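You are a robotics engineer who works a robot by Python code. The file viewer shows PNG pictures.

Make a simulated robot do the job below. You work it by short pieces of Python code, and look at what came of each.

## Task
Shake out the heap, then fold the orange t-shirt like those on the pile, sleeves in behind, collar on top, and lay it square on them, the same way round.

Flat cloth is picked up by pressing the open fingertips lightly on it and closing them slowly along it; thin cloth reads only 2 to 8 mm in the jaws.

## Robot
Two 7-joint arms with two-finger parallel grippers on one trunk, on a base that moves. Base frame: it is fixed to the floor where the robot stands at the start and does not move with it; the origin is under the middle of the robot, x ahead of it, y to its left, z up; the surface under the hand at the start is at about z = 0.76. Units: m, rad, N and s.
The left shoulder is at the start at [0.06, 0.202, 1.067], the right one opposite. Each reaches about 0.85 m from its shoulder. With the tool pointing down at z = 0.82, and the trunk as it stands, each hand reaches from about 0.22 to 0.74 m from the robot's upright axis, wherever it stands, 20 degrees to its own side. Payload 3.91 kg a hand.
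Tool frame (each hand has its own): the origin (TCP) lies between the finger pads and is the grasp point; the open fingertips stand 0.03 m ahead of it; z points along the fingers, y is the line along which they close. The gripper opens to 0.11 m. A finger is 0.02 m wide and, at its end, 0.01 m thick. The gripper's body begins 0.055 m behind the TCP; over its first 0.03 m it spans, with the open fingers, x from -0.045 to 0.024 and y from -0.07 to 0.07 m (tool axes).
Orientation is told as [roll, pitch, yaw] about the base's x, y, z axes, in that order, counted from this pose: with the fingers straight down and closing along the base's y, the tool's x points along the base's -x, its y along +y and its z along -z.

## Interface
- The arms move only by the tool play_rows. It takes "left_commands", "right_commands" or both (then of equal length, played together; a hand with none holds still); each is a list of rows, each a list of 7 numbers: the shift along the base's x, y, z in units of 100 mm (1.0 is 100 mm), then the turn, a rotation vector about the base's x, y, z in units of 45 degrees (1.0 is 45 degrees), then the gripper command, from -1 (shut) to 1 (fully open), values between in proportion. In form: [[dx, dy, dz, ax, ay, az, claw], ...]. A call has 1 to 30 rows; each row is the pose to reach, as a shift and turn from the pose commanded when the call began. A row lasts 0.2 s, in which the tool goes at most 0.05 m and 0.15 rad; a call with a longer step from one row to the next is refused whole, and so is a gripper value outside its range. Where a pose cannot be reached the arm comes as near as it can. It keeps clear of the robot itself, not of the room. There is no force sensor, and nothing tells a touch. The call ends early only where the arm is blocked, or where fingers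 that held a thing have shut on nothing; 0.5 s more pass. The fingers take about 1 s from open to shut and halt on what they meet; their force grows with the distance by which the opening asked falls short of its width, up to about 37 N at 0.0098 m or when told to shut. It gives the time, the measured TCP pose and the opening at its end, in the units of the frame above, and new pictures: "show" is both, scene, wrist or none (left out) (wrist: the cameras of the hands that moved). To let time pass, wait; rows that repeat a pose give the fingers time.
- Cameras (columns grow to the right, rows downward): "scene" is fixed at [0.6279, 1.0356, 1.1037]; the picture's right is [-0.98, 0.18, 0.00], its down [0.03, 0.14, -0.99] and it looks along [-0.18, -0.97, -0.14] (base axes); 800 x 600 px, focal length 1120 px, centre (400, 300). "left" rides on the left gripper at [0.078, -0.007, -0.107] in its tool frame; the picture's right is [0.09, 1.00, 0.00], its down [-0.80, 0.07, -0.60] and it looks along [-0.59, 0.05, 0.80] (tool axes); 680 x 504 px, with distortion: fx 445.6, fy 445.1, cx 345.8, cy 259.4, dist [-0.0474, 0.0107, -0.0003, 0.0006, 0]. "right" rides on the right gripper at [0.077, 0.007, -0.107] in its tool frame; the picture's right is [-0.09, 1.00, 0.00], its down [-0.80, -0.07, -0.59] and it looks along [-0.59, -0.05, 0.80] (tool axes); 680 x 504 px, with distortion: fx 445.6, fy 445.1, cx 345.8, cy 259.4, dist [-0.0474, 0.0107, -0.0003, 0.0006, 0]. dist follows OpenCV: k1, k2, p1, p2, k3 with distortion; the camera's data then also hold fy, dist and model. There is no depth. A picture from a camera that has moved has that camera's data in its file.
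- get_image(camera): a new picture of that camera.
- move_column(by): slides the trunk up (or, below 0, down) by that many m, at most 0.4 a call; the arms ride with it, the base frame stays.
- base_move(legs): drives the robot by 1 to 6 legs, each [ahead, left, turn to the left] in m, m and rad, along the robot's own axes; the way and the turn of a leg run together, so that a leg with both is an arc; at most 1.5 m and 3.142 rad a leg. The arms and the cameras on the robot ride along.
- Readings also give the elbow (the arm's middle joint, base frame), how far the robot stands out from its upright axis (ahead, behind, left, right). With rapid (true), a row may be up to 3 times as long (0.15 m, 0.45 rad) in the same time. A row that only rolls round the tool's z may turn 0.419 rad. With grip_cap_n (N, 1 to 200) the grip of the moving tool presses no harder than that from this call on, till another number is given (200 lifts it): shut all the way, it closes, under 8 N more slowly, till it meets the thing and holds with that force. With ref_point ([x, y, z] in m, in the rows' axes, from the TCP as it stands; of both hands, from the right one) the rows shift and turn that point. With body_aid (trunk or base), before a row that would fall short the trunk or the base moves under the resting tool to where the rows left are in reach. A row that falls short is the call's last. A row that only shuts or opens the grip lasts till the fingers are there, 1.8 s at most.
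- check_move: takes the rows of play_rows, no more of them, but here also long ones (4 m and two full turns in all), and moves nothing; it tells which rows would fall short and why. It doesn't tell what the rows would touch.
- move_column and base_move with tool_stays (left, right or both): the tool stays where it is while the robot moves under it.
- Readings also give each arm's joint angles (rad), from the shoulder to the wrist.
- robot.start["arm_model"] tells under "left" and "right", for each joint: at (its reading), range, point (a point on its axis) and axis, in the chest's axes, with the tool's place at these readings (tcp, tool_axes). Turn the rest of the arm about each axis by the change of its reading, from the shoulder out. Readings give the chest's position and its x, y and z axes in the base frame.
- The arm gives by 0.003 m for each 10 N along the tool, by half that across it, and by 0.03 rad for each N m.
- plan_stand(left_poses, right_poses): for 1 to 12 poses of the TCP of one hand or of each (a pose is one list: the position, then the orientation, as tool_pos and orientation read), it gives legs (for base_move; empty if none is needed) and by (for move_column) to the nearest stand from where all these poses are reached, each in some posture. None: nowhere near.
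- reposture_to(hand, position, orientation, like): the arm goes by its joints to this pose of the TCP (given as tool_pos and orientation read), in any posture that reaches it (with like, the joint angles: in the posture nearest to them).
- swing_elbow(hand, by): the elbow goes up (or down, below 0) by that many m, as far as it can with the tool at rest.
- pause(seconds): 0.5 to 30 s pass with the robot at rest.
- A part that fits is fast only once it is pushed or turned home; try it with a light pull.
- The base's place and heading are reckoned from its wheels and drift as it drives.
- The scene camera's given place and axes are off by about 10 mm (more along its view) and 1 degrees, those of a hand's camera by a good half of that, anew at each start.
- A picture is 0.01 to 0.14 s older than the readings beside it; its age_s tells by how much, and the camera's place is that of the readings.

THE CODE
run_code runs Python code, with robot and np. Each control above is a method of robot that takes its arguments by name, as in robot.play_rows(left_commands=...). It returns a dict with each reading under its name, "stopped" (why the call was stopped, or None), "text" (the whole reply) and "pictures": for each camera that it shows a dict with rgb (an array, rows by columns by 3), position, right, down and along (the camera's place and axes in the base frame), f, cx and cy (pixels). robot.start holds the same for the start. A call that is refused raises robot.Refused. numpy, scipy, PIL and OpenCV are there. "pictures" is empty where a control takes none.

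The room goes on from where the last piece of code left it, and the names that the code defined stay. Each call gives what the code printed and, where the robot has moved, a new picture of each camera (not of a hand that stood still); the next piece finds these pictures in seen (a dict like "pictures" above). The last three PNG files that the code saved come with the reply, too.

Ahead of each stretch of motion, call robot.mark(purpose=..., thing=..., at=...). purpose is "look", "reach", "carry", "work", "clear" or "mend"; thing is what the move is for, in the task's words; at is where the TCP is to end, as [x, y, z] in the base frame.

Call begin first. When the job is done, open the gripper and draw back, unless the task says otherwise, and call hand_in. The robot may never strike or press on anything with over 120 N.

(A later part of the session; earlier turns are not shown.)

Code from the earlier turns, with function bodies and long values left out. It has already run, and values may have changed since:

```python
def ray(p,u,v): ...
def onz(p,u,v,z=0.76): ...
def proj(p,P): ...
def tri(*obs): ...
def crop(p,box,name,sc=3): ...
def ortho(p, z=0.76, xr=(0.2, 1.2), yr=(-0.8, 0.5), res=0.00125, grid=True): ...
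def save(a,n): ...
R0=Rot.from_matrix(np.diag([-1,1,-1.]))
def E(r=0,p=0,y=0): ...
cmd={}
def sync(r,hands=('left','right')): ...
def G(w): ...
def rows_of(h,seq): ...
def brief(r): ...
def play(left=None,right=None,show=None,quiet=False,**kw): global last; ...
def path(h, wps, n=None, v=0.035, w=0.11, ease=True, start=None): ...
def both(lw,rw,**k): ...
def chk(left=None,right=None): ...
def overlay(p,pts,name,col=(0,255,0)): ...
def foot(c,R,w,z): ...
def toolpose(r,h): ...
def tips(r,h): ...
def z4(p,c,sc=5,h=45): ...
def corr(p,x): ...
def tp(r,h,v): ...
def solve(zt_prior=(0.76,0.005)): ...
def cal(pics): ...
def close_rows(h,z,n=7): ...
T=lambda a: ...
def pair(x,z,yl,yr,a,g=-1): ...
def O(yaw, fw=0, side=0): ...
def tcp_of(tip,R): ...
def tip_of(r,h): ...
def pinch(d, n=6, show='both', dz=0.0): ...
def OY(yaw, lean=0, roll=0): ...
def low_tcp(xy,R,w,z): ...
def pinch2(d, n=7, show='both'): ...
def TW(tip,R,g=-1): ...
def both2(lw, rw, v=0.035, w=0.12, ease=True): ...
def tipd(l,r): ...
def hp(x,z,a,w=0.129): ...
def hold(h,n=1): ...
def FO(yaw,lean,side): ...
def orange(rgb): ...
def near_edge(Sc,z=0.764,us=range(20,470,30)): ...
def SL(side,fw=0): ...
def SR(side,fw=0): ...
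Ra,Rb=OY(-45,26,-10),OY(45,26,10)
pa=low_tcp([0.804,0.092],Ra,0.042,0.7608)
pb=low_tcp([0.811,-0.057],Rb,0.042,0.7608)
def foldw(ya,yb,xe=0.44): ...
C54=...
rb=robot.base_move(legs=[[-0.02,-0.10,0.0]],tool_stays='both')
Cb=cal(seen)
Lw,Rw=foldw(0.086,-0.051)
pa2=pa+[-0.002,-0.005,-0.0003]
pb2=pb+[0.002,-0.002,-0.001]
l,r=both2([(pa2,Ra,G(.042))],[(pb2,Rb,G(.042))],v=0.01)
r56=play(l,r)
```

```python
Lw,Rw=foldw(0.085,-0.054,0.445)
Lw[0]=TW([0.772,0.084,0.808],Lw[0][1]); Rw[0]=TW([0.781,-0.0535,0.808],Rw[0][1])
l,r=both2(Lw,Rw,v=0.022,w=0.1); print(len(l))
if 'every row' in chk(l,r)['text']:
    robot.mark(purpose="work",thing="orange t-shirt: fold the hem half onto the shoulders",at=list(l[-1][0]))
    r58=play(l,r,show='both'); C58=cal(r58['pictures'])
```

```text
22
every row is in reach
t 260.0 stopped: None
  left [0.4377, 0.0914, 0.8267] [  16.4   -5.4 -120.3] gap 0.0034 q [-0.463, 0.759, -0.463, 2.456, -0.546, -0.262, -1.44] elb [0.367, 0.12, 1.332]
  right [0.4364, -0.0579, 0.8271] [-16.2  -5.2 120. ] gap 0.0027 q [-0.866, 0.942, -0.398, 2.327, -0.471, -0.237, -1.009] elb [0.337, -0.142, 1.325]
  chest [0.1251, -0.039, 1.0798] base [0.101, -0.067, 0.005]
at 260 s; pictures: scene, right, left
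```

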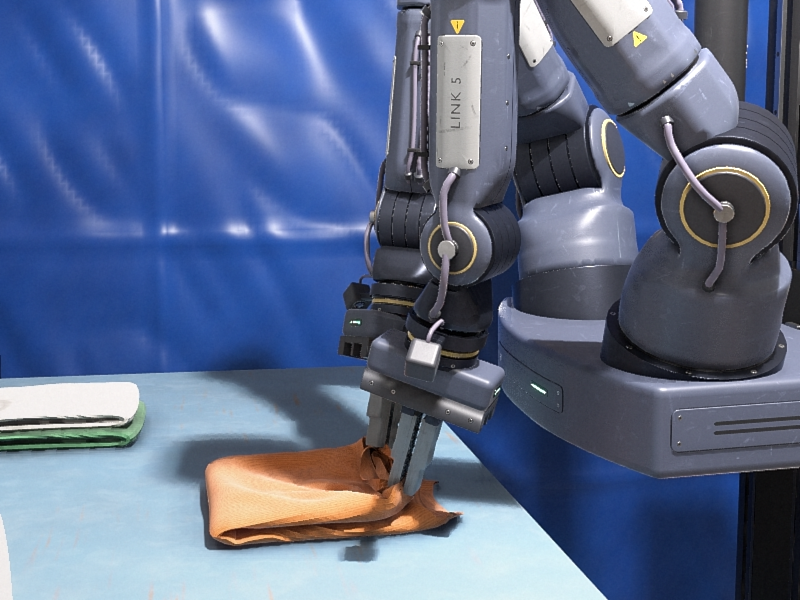

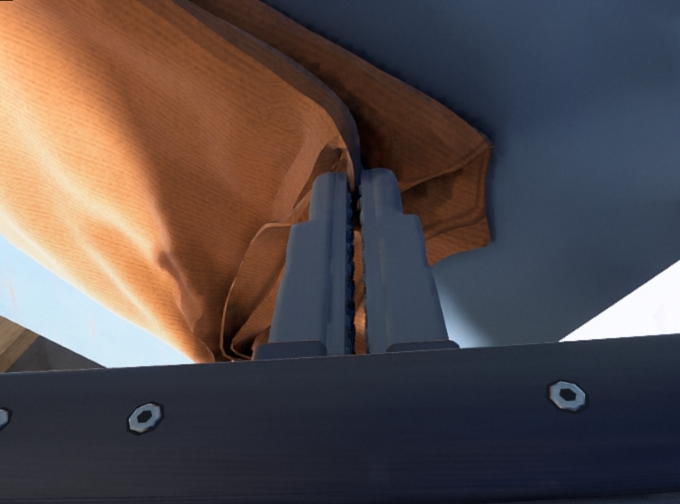

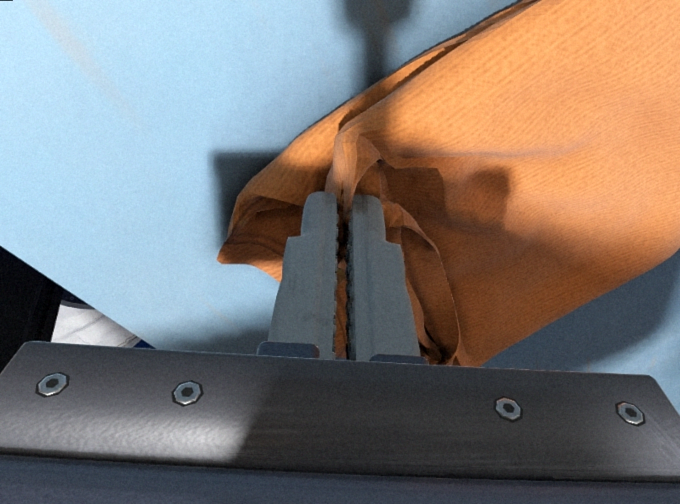

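```python
Sc=C58['scene']
for uv in[(210,530),(206,470),(461,514),(437,482)]: print(uv,onz(Sc,*uv,0.775))
print(tip_of(r58,'left'),tip_of(r58,'right'))
print('R shoulder',onz(C58['right'],492,146,0.772),'L neck',onz(C58['left'],217,260,0.765))
crop(Sc,(190,400,480,570),'a.png',5)
```

```text
(210, 530) [0.6138 0.1022 0.775 ]
(206, 470) [ 0.6148 -0.076   0.775 ]
(461, 514) [0.3922 0.0986 0.775 ]
(437, 482) [0.3932 0.0026 0.775 ]
[0.4436 0.0848 0.798 ] [ 0.4423 -0.0514  0.7984]
R shoulder [ 0.4113 -0.0763  0.772 ] L neck [0.3842 0.0696 0.765 ]
at 260 s; pictures: a.png
```

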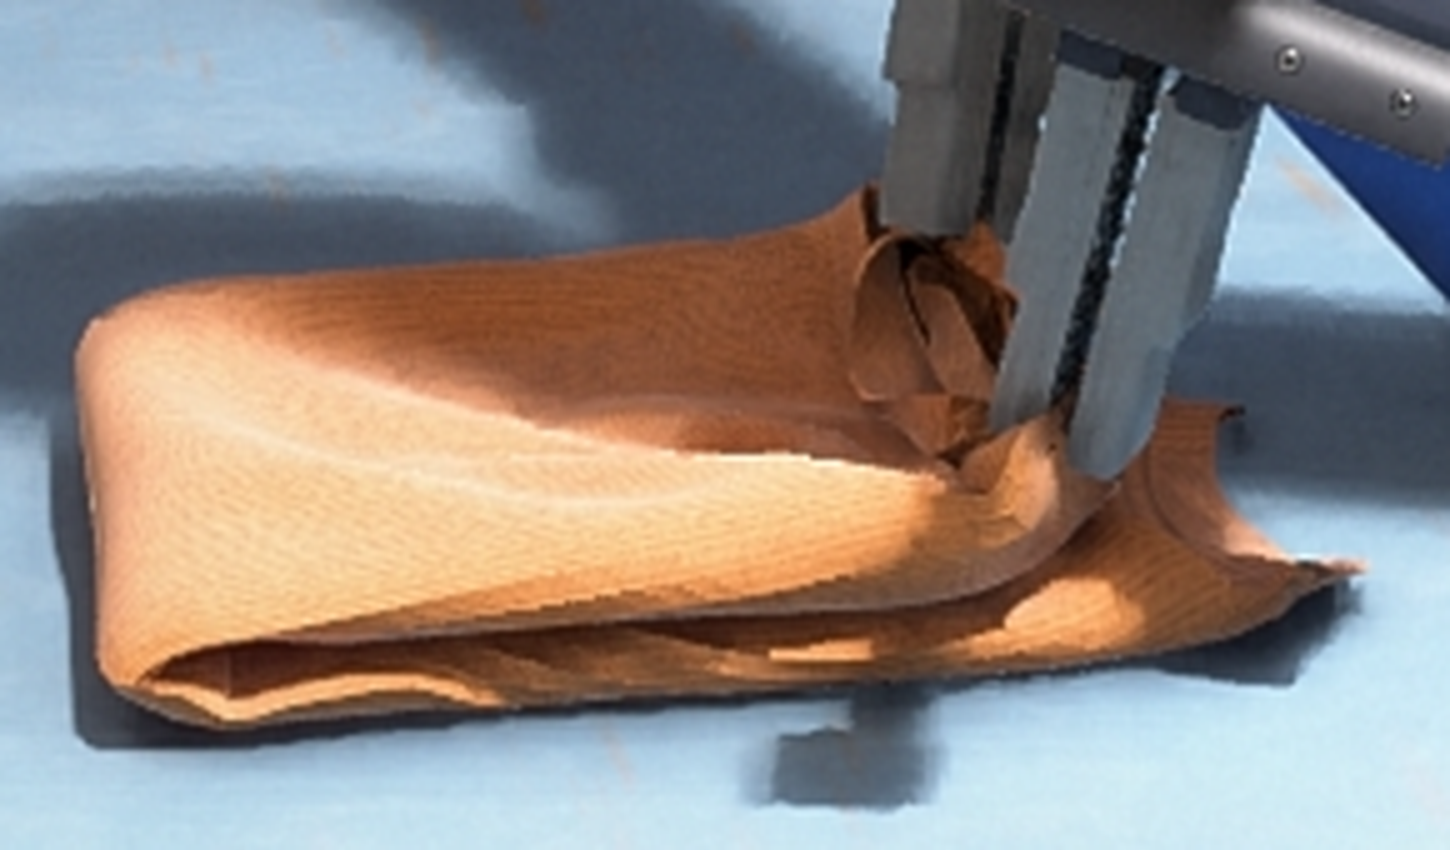

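```python
l,r=both2([TW([0.436,0.089,0.787],cmd['left']['R'])],[TW([0.434,-0.058,0.787],cmd['right']['R'])],v=0.006)
if 'every row' in chk(l,r)['text']:
    play(l,r,quiet=True)
    robot.mark(purpose="clear",thing="orange t-shirt: let go of the hem",at=[0.52,0.13,0.95])
    c=cmd['left']; l0=[(c['p']+[-0.002*k,0.001*k,0.001*k],c['R'],G(0.03)) for k in(1,2,3)]
    c=cmd['right']; r0=[(c['p']+[-0.002*k,-0.001*k,0.001*k],c['R'],G(0.03)) for k in(1,2,3)]
    play(l0,r0,quiet=True)
    l,r=both2([([0.43,0.105,0.875],cmd['left']['R'],G(.04)),([0.51,0.13,0.94],SL(3),1)],[([0.43,-0.075,0.875],cmd['right']['R'],G(.04)),([0.51,-0.10,0.94],SR(3),1)],v=0.03)
    if 'every row' in chk(l,r)['text']:
        r59=play(l,r,show='both'); C59=cal(r59['pictures'])
        save(np.hstack([ortho(C59[h],z=0.785,xr=(0.35,0.67),yr=(-0.13,0.17),res=0.0005) for h in('left','right')]),'a.png')
        crop(C59['scene'],(190,420,480,570),'b.png',5)
```

```text
every row is in reach
every row is in reach
t 265.6 stopped: None
  left [0.5087, 0.131, 0.9404] [  0.4  -3.6 -90.4] gap 0.1098 q [-0.127, 0.396, 0.023, 2.075, -0.489, 0.749, -1.063] elb [0.288, 0.225, 1.365]
  right [0.5072, -0.098, 0.9412] [-0.2 -3.4 90. ] gap 0.1098 q [-0.6, 0.571, -0.216, 2.0, -0.218, 0.674, -0.984] elb [0.311, -0.27, 1.369]
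  chest [0.1251, -0.0391, 1.0797] base [0.1011, -0.067, 0.005]
at 266 s; pictures: scene, right, left, a.png, b.png
```

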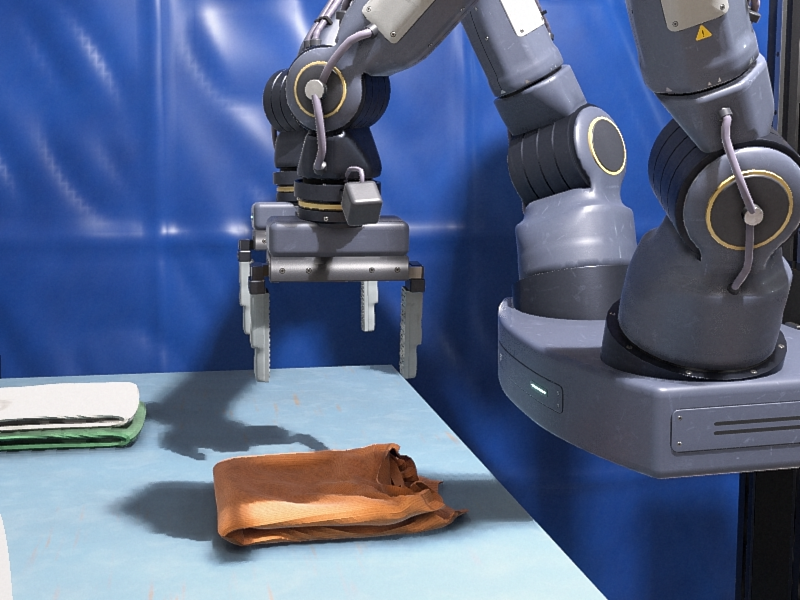

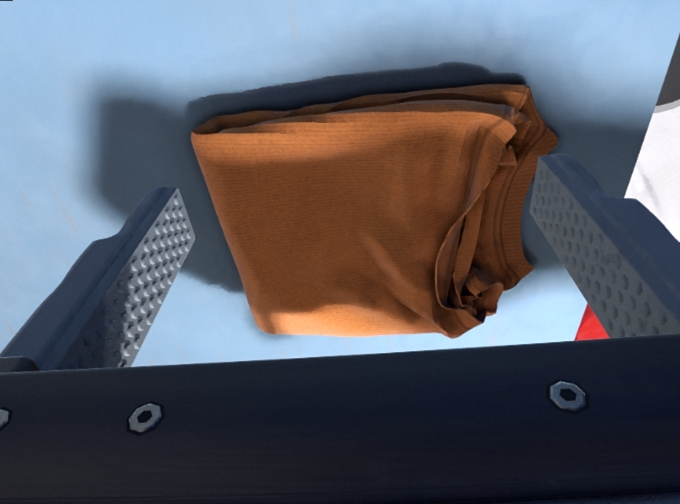

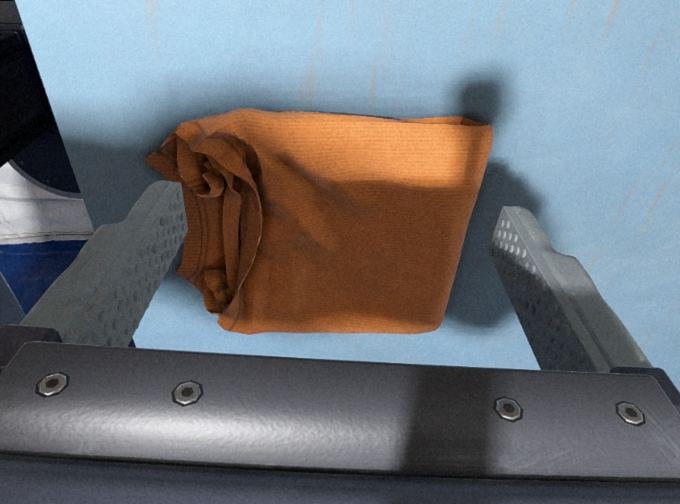

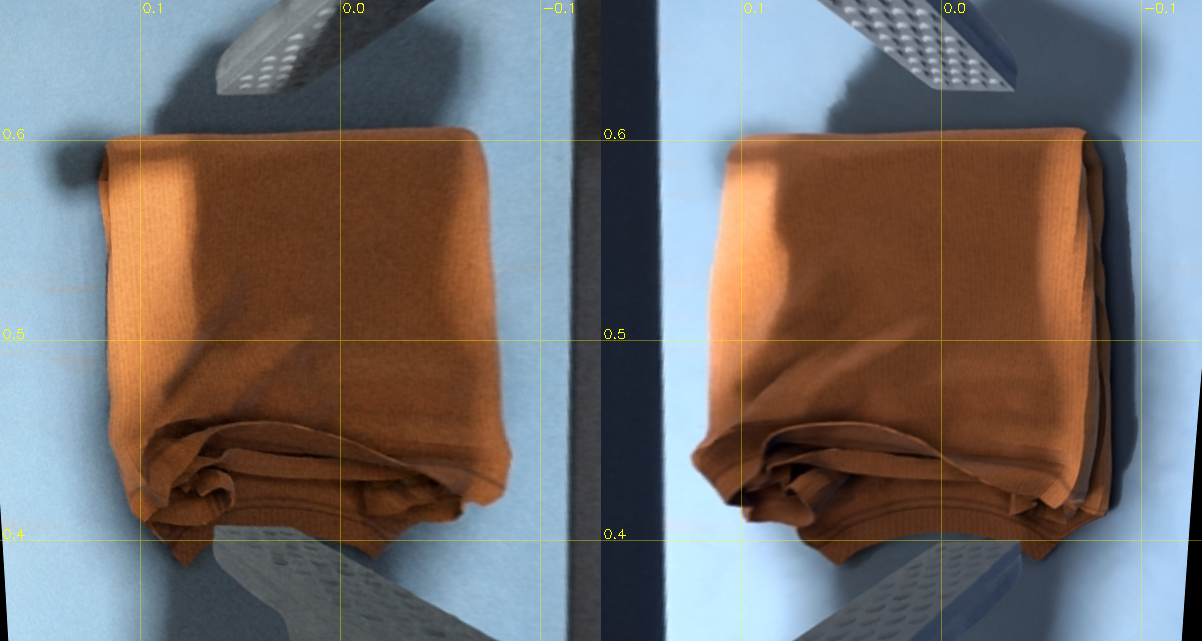

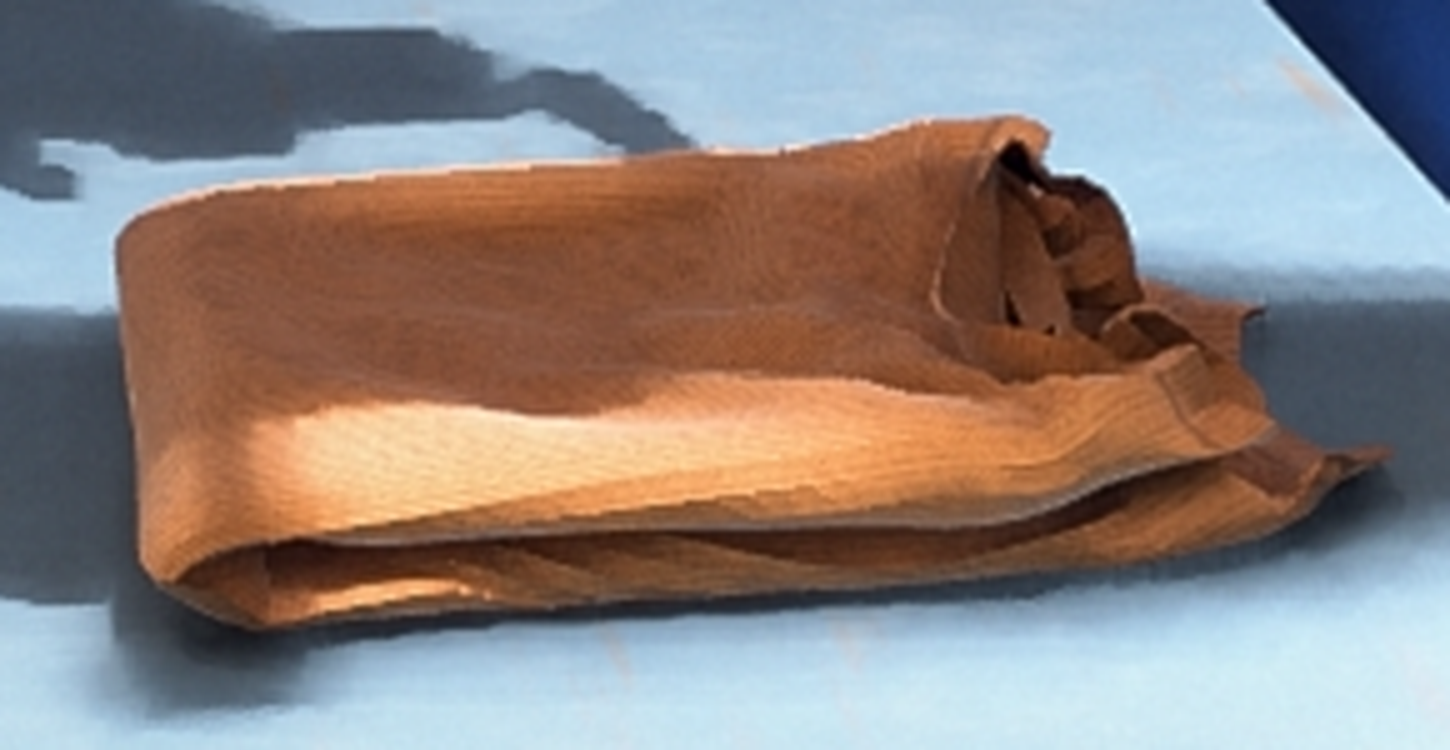

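```python
A,B,Sc=C59['left'],C59['right'],C59['scene']
print('curl top',tri((A,262,212),(B,435,272)),tri((A,262,212),(B,435,272),(Sc,377,480)))
print('fold L',tri((A,492,131),(Sc,219,533)),'fold R',tri((B,192,133),(Sc,214,467)))
print('hem R corner',tri((A,222,322),(B,513,126)))
def PL(fw,side=5): return SL(side,fw)
def PR(fw,side=5): return SR(side,fw)
W=[(0.63,0.02,0.84,-40),(0.585,0.02,0.775,-45),(0.55,0.02,0.88,-25),(0.50,0.02,0.99,0),(0.66,-0.15,1.05,30),(0.90,-0.319,1.03,55),(0.895,-0.319,1.0,55),(0.815,-0.319,0.925,50),(0.708,-0.319,0.812,45),(0.66,-0.319,0.84,45)]
chk([TW([x,y+0.065,z],PL(a)) for x,y,z,a in W],[TW([x,y-0.065,z],PR(a)) for x,y,z,a in W])
```

```text
curl top (array([0.4601, 0.046 , 0.7887]), [0.0004447475125506089, 0.0004447475125507302]) (array([0.4601, 0.0455, 0.7914]), [0.002136849548530379, 0.0013757180469718322, 0.0022635309324197175])
fold L (array([0.6055, 0.1087, 0.7738]), [0.0008951463534595075, 0.0008951463534595897]) fold R (array([ 0.6067, -0.0693,  0.7796]), [0.00021309784710002653, 0.00021309784710021358])
hem R corner (array([ 0.4224, -0.0633,  0.7927]), [0.0015097635795341645, 0.0015097635795341716])
left hand would fall short: row 6, 7 (row 6: joint 4 at its end (1 is at the shoulder); short by 0.019 m and 0.017 rad; the last pose is in reach with the trunk moved by 0.05 m; with body_aid the robot looks for a place from which the rows are in reach)
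at 266 s; pictures: scene
```

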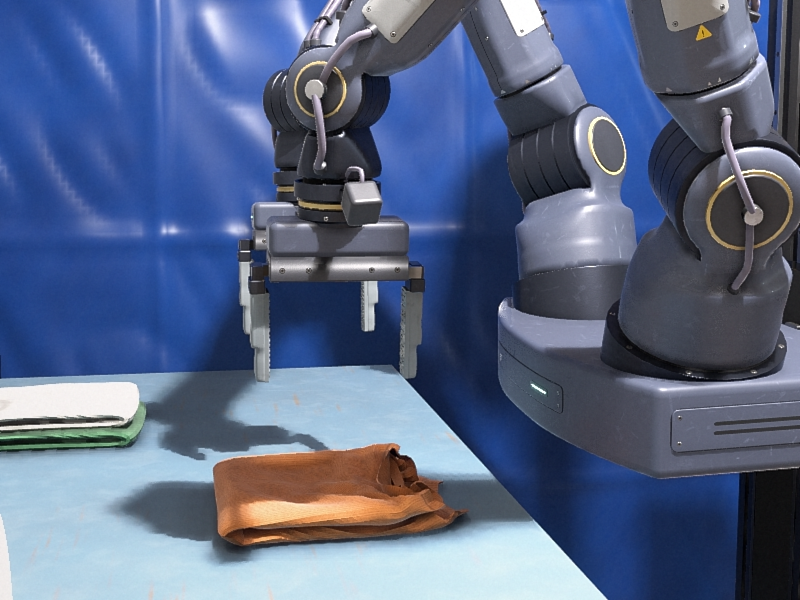

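```python
Rq=SL(5,-5)
l=path('left',[TW([0.495,0.05,0.84],Rq,-1),TW([0.488,0.042,0.783],Rq,-1)],v=0.026)
l+=path('left',[TW([0.455,0.04,0.7795],Rq,-1),TW([0.425,0.038,0.7775],Rq,-1),TW([0.41,0.038,0.779],Rq,-1),TW([0.412,0.04,0.81],Rq,-1)],v=0.012,start=dict(p=l[-1][0],R=Rq,g=-1))
r=path('right',[([0.52,-0.135,0.95],SR(3),1)],n=6); r=r+[r[-1]]*(len(l)-6)
if 'every row' in chk(l,r)['text']:
    robot.mark(purpose="work",thing="orange t-shirt: smooth the hem down",at=list(l[-3][0]))
    r60=play(l,r,show='both'); C60=cal(r60['pictures'])
    save(ortho(C60['right'],z=0.785,xr=(0.35,0.67),yr=(-0.13,0.17),res=0.0005),'a.png')
for sd,a in((14,60),(10,65)):
    W=[(0.66,-0.15,1.05,30),(0.90,-0.319,1.03,a),(0.895,-0.319,1.0,a),(0.815,-0.319,0.925,53),(0.708,-0.319,0.812,45),(0.66,-0.319,0.84,45)]
    chk([TW([0.5,0.1,1.0],PL(0,sd))]+[TW([x,y+0.065,z],PL(a,sd)) for x,y,z,a in W],[TW([0.5,-0.05,1.0],PR(0))]+[TW([x,y-0.065,z],PR(a)) for x,y,z,a in W])
```

```text
every row is in reach
t 270.4 stopped: None
  left [0.414, 0.0431, 0.8405] [ -4.9  -5.2 -89.7] gap 0.0 q [-0.466, 0.74, -0.15, 2.295, -0.503, 0.307, -0.721] elb [0.362, 0.123, 1.337]
  right [0.5173, -0.1329, 0.9514] [-0.2 -3.4 90. ] gap 0.1098 q [-0.518, 0.513, -0.225, 2.0, -0.232, 0.709, -1.073] elb [0.304, -0.293, 1.372]
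  chest [0.1251, -0.0394, 1.0801] base [0.1011, -0.067, 0.005]
every row is in reach
every row is in reach
at 270 s; pictures: scene, right, left, a.png
```

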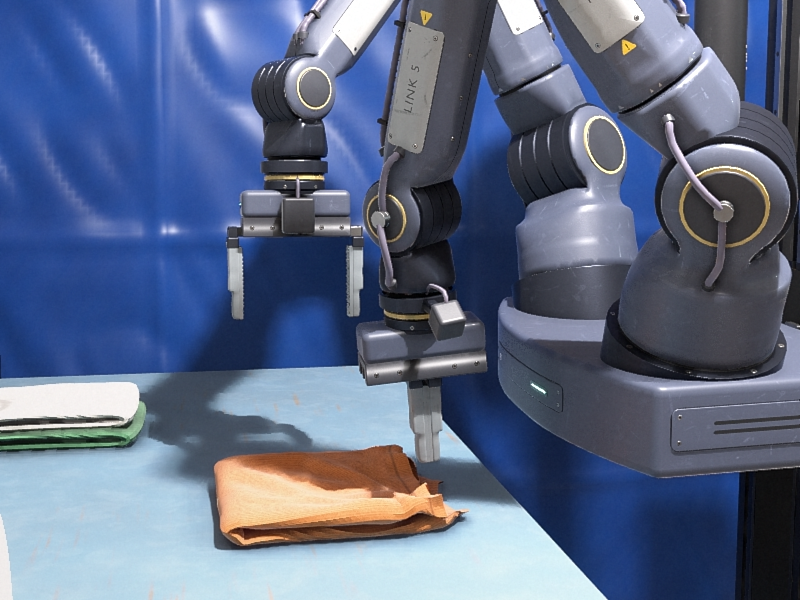

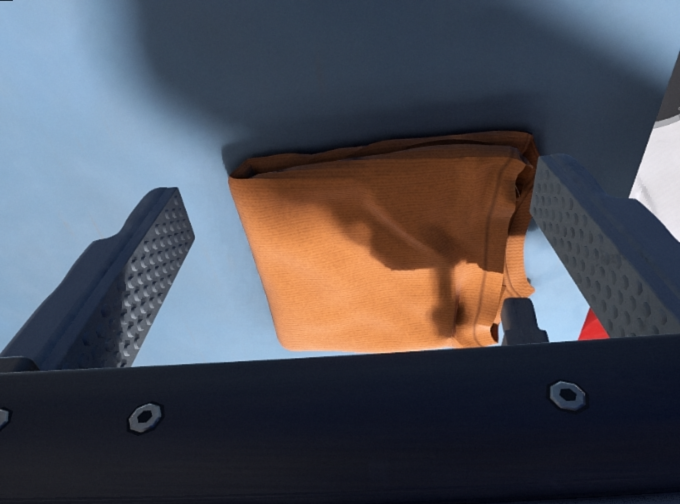

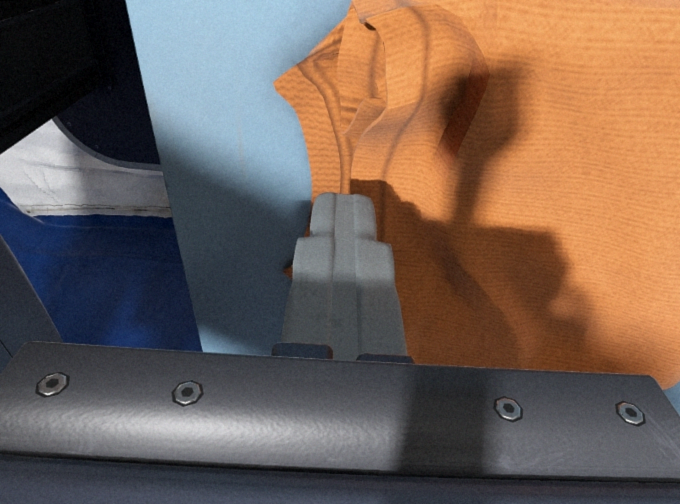

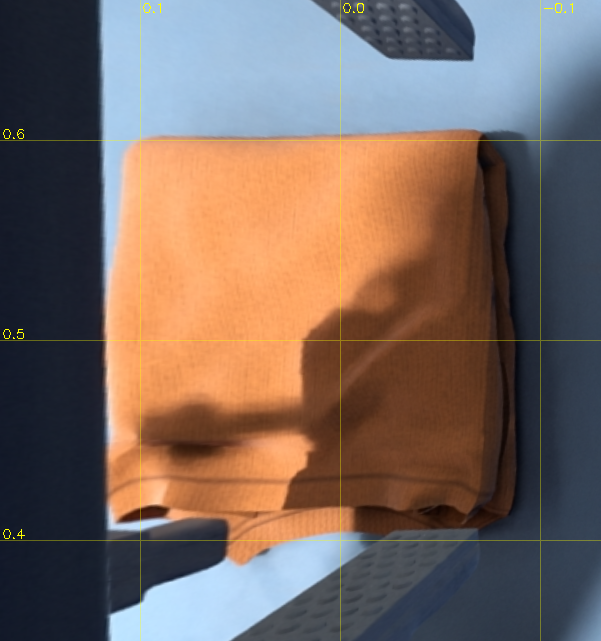

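```python
Ra,Rb=PL(-32,9),PR(-32,5)
def bite(xl,y,R,w,z=0.7606):
    M=(R*R0).as_matrix(); u=M[:,1]*np.sign(M[0,1])
    return low_tcp([xl-u[0]*w/2,y],R,w,z),u
pa,ua=bite(0.601,0.083,Ra,0.038); pb,ub=bite(0.603,-0.046,Rb,0.038); print(pa,pb,ua)
l,r=both2([([0.52,0.085,0.88],PL(-15,7),G(.03)),(pa+[0.018,0.003,0.04],Ra,G(.045))],[([0.57,-0.09,0.91],PR(-15,4),G(.07)),(pb+[0.018,-0.002,0.04],Rb,G(.045))],v=0.03)
if 'every row' in chk(l,r)['text']:
    robot.mark(purpose="reach",thing="folded orange t-shirt: its folded edge",at=list(pa))
    r61=play(l,r,show='both'); C61=cal(r61['pictures'])
    save(np.hstack([ortho(C61[h],z=0.778,xr=(0.5,0.67),yr=(-0.13,0.17),res=0.0005) for h in('left','right')]),'a.png')
```

```text
[0.6006 0.0877 0.8014] [ 0.6027 -0.0486  0.801 ] [ 0.848   0.     -0.5299]
every row is in reach
t 273.6 stopped: None
  left [0.617, 0.0912, 0.8421] [-31.8  -8.  -85.2] gap 0.046 q [0.014, 1.117, 0.096, 1.173, -0.229, 1.396, -1.276] elb [0.462, 0.189, 1.205]
  right [0.6171, -0.0493, 0.8423] [31.8 -4.7 87.1] gap 0.0448 q [-0.286, 1.272, -0.054, 1.016, 0.003, 1.414, -1.203] elb [0.47, -0.217, 1.191]
  chest [0.1263, -0.0389, 1.08] base [0.1011, -0.067, 0.005]
at 274 s; pictures: scene, right, left, a.png
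```

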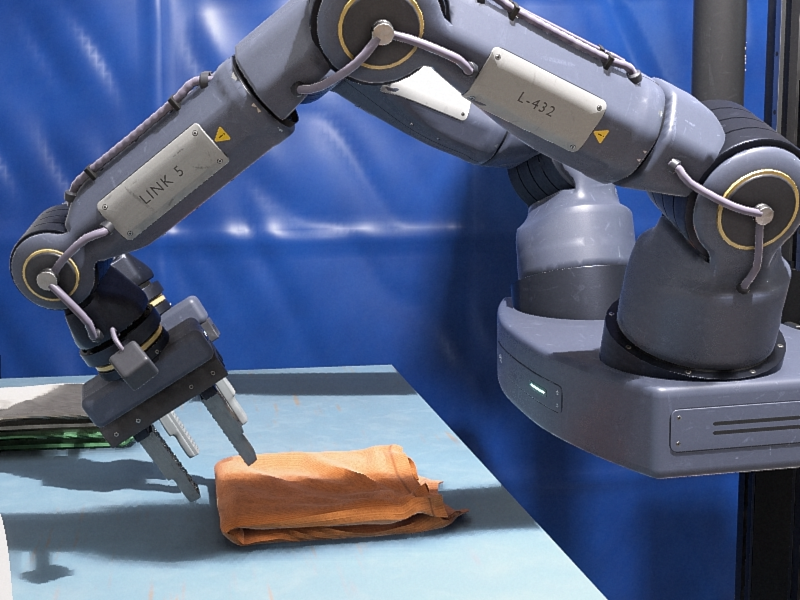

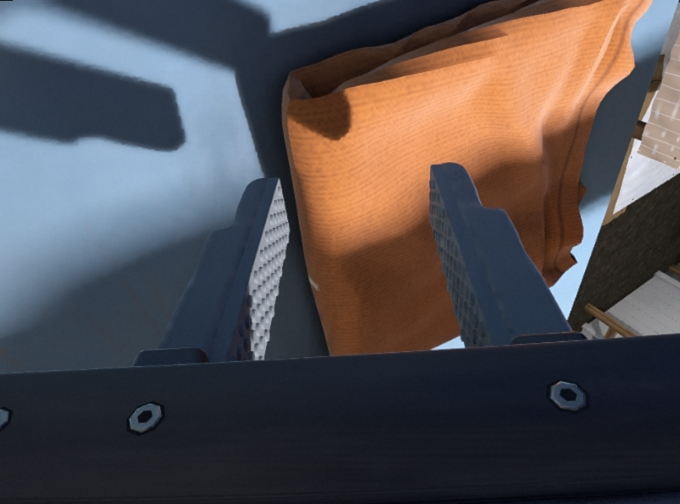

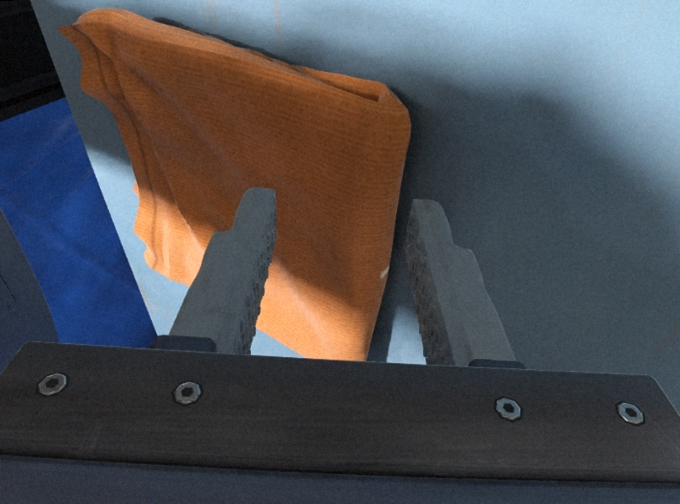

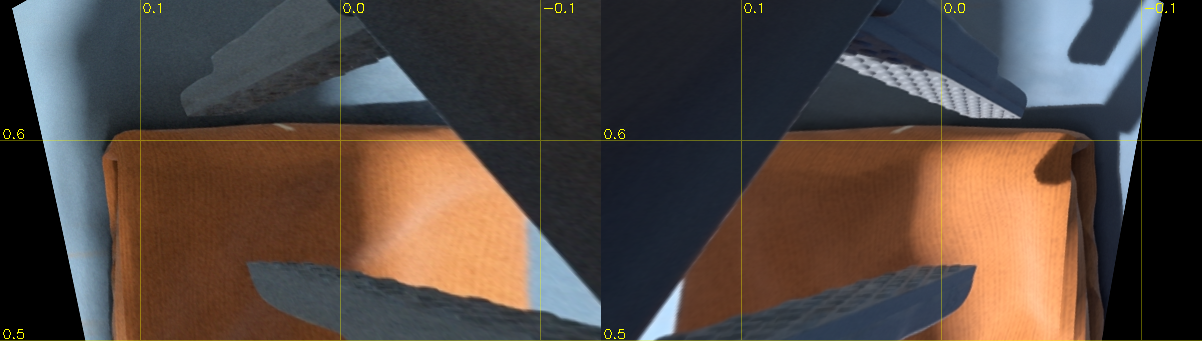

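```python
d=np.array([-0.002,0,0])
l,r=both2([(pa+[0.009,0,0.004],Ra,G(.042)),(pa+d,Ra,G(.038))],[(pb+[0.008,0,0.004],Rb,G(.042)),(pb+d+[-0.001,0,0],Rb,G(.038))],v=0.01)
r62=play(l,r,show='both')
```

```text
t 276.4 stopped: None
  left [0.5978, 0.0884, 0.802] [-32.   -8.1 -85.1] gap 0.038 q [0.035, 1.162, 0.087, 1.239, -0.243, 1.285, -1.274] elb [0.468, 0.19, 1.189]
  right [0.5955, -0.0472, 0.8023] [31.9 -4.7 87.1] gap 0.0376 q [-0.278, 1.312, -0.051, 1.094, 0.0, 1.297, -1.204] elb [0.474, -0.214, 1.179]
  chest [0.1262, -0.0389, 1.0801] base [0.1011, -0.067, 0.005]
at 276 s; pictures: scene, right, left
```

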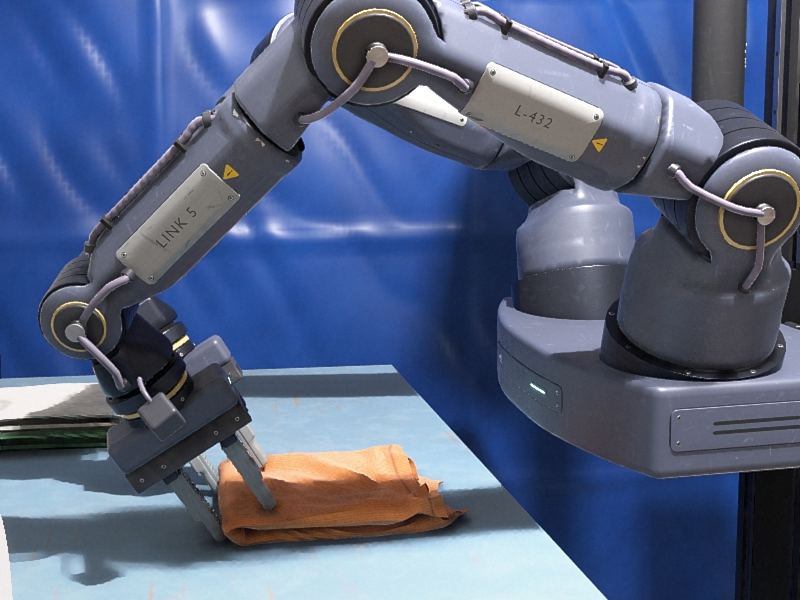

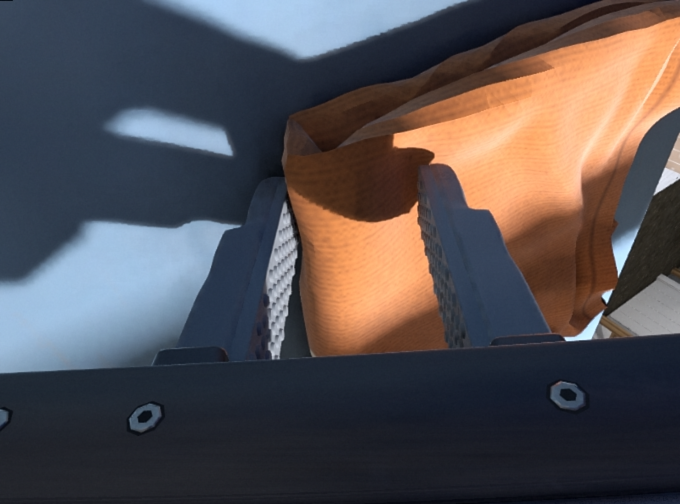

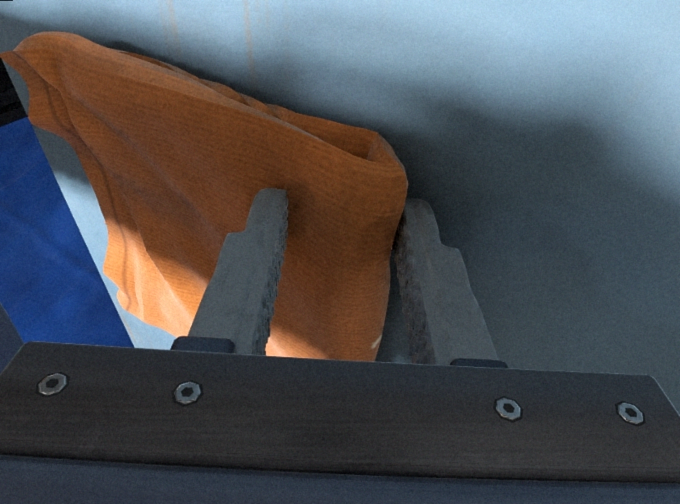

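```python
r63=pinch2({'left':[-0.008,0,-0.0045],'right':[-0.007,0,-0.0045]},n=5,show=None)
if min(r63['left_finger_gap'],r63['right_finger_gap'])>0.003:
    W=[(0.572,0.81,-33),(0.545,0.88,-25),(0.515,0.955,-10),(0.52,1.005,5)]
    Lw=[TW([x,0.083,z],PL(a,9)) for x,z,a in W]; Rw=[TW([x,-0.046,z],PR(a,5)) for x,z,a in W]
    l,r=both2(Lw,Rw,v=0.022,w=0.09)
    if 'every row' in chk(l,r)['text']:
        robot.mark(purpose="carry",thing="folded orange t-shirt: to the pile",at=[0.68,-0.254,0.825])
        r64=play(l,r,show='both'); C64=cal(r64['pictures'])
```

```text
t 278.1 stopped: None
  left [0.5899, 0.0881, 0.7981] [-32.3  -8.  -84.9] gap 0.0068 q [0.038, 1.159, 0.084, 1.271, -0.243, 1.264, -1.269] elb [0.468, 0.191, 1.19]
  right [0.5881, -0.047, 0.7985] [32.  -4.7 87.2] gap 0.008 q [-0.279, 1.307, -0.049, 1.127, -0.002, 1.271, -1.204] elb [0.473, -0.215, 1.18]
  chest [0.126, -0.039, 1.0801] base [0.1011, -0.067, 0.005]
every row is in reach
t 282.2 stopped: None
  left [0.5163, 0.0901, 1.0352] [  5.5  -9.4 -90.9] gap 0.0065 q [-0.129, 0.223, 0.209, 1.988, -0.358, 0.922, -1.058] elb [0.232, 0.237, 1.38]
  right [0.5151, -0.0467, 1.0359] [-5.1 -5.3 90.4] gap 0.0076 q [-0.752, 0.442, -0.176, 1.859, -0.229, 0.894, -0.852] elb [0.265, -0.281, 1.387]
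  chest [0.125, -0.0391, 1.0798] base [0.1011, -0.067, 0.005]
at 282 s; pictures: scene, right, left
```

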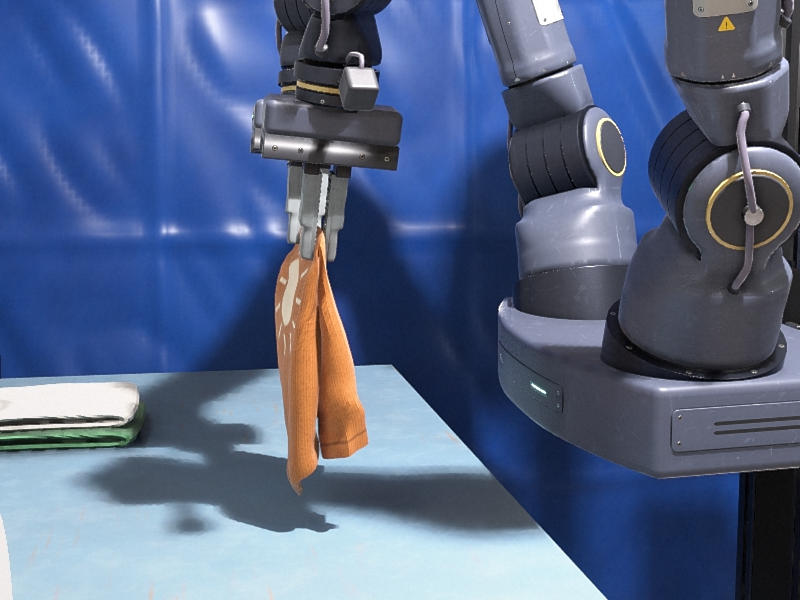

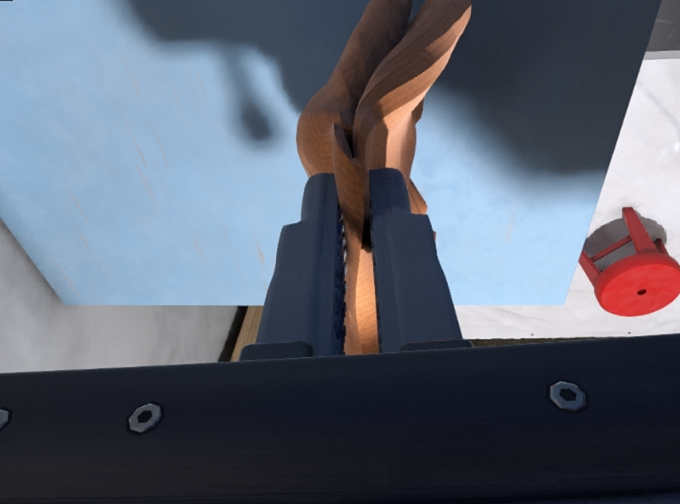

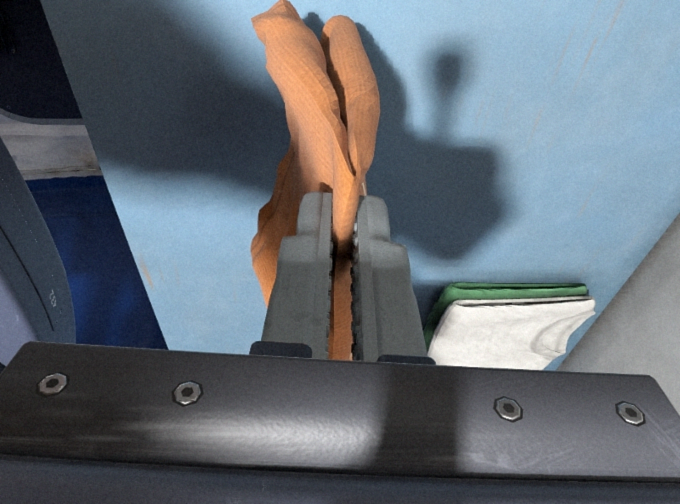

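```python
A=C64['left']
print('white far-left',onz(A,594,303,0.797),'near-left',onz(A,447,306,0.795),'neck',onz(A,592,317,0.80),onz(A,563,355,0.80))
crop(A,(410,265,620,375),'a.png',5)
YC=-0.320
def pp(x,z,a,y=YC,w=0.0645,g=-1,sk=0.0012): return TW([x-sk,y+w,z],PL(a,10),g),TW([x+sk,y-w,z],PR(a,5),g)
seq=[pp(0.60,1.035,20,-0.07),pp(0.74,1.045,42,-0.24),pp(0.875,1.035,60,YC+0.003)]
l,r=both2([s[0] for s in seq],[s[1] for s in seq],v=0.024,w=0.09); print(len(l))
if 'every row' in chk(l,r)['text']:
    r65=play(l,r,show='both'); C65=cal(r65['pictures'])
```

```text
white far-left [ 0.8907 -0.2343  0.797 ] near-left [ 0.6925 -0.2382  0.795 ] neck [ 0.9005 -0.2609  0.8   ] [ 0.9029 -0.3558  0.8   ]
23
every row is in reach
t 288.2 stopped: None
  left [0.8477, -0.2459, 1.0499] [ 60.6  -4.9 -99. ] gap 0.0065 q [-0.716, 1.354, -0.173, 0.641, -1.052, 0.552, -0.387] elb [0.408, -0.045, 1.209]
  right [0.8475, -0.3847, 1.0507] [-60.1  -2.5  94.2] gap 0.0072 q [0.48, 0.719, 0.374, 1.314, -0.253, 0.084, -1.906] elb [0.358, -0.453, 1.27]
  chest [0.1258, -0.0407, 1.0798] base [0.1011, -0.067, 0.005]
at 288 s; pictures: scene, right, left, a.png
```

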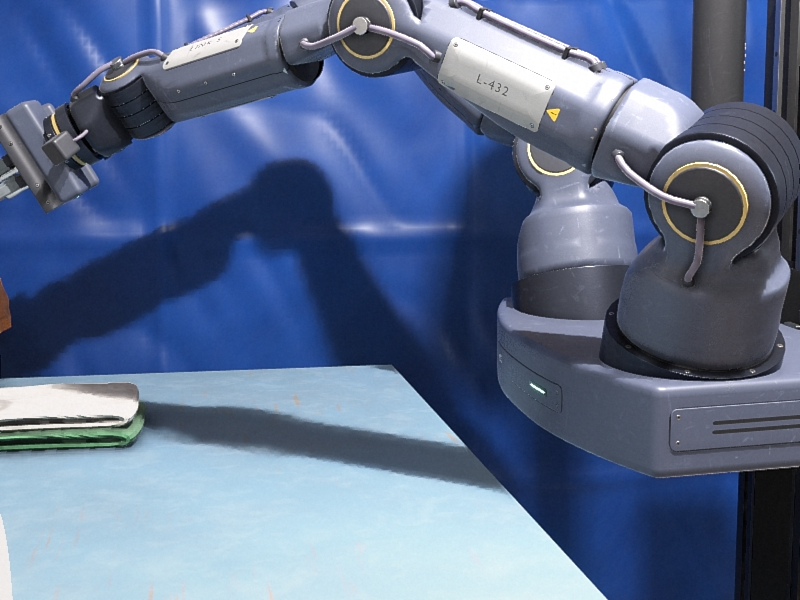

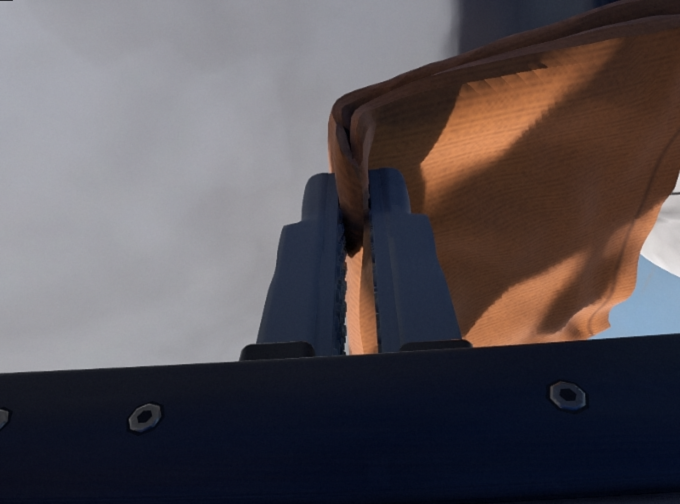

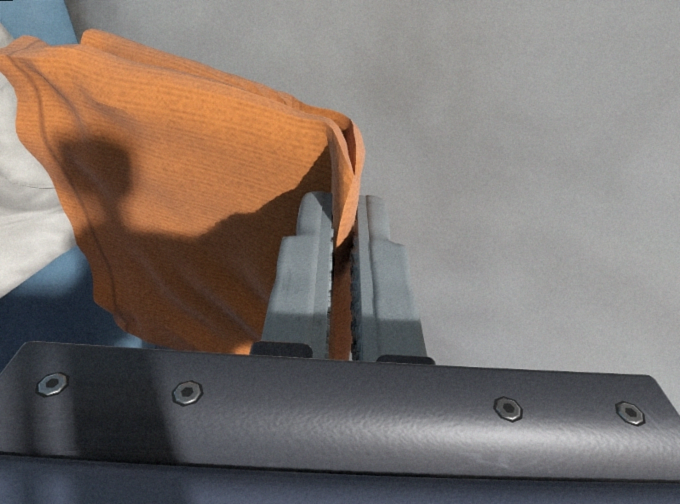

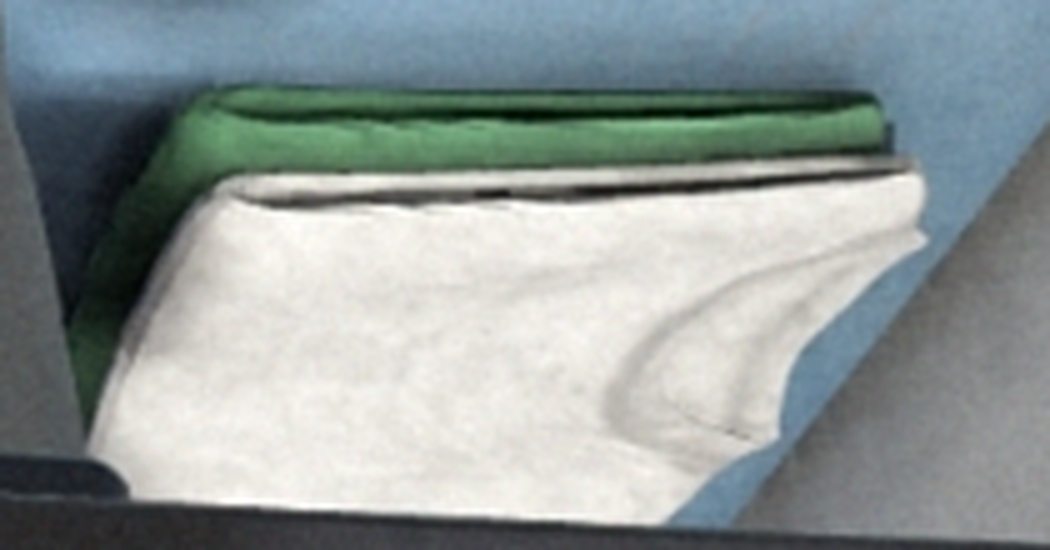

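```python
Sc,A,B=C65['scene'],C65['left'],C65['right']
for y in(-0.24,-0.32,-0.40):
    o,d=ray(Sc,11,326); print(o+d*(y-o[1])/d[1])
print('hem right corner',tri((A,126,332),(B,679,10)),'hem left',tri((A,0,52),(B,606,328)))
print(tip_of(r65,'left'),tip_of(r65,'right'))
for x,a in((0.91,62),(0.92,70),(0.93,76)):
    seq=[pp(x,1.0,a,YC+0.004),pp(x-0.005,0.965,a,YC+0.004),pp(0.82,0.885,a),pp(0.76,0.835,a-3),pp(0.712,0.815,62),pp(0.66,0.82,60)]
    print(x,a); chk([s[0] for s in seq],[s[1] for s in seq])
```

```text
[ 0.8222 -0.24    0.9009]
[ 0.8346 -0.32    0.8879]
[ 0.8471 -0.4     0.875 ]
hem right corner (array([ 0.8578, -0.4137,  0.895 ]), [0.009727864961583102, 0.0097278649615832]) hem left (array([ 0.8562, -0.2304,  0.8762]), [0.0013761520823167624, 0.0013761520823167461])
[ 0.8733 -0.2512  1.0352] [ 0.8734 -0.3821  1.0358]
0.91 62
every row is in reach
0.92 70
every row is in reach
0.93 76
every row is in reach
at 290 s; pictures: scene
```

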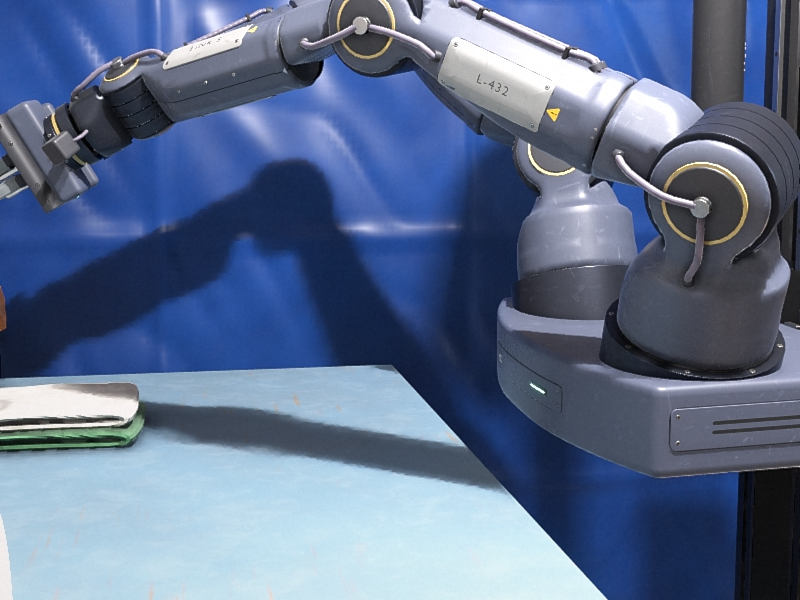

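```python
seq=[pp(0.922,1.0,70,YC+0.003),pp(0.92,0.95,70,YC+0.003),pp(0.882,0.935,70,YC+0.003),pp(0.833,0.903,68,YC+0.002),pp(0.785,0.86,66,YC+0.001),pp(0.745,0.829,64),pp(0.718,0.817,62)]
l,r=both2([s[0] for s in seq],[s[1] for s in seq],v=0.02,w=0.09); print(len(l))
if 'every row' in chk(l,r)['text']:
    robot.mark(purpose="carry",thing="folded orange t-shirt: lay it on the pile",at=list(l[-1][0]))
    r66=play(l,r,show='both'); C66=cal(r66['pictures'])
    crop(C66['scene'],(0,320,240,470),'a.png',5)
```

```text
20
every row is in reach
t 295.6 stopped: None
  left [0.6891, -0.2499, 0.8313] [ 62.8  -5.1 -99.3] gap 0.0065 q [-1.176, 1.651, -0.681, 1.306, -1.983, 0.391, 1.401] elb [0.289, -0.168, 1.147]
  right [0.6905, -0.3856, 0.8328] [-62.5  -2.4  94.8] gap 0.0072 q [0.876, 0.984, 0.421, 1.84, -0.55, -0.623, -2.019] elb [0.341, -0.537, 1.167]
  chest [0.125, -0.0412, 1.0791] base [0.1011, -0.067, 0.005]
at 296 s; pictures: scene, right, left, a.png
```

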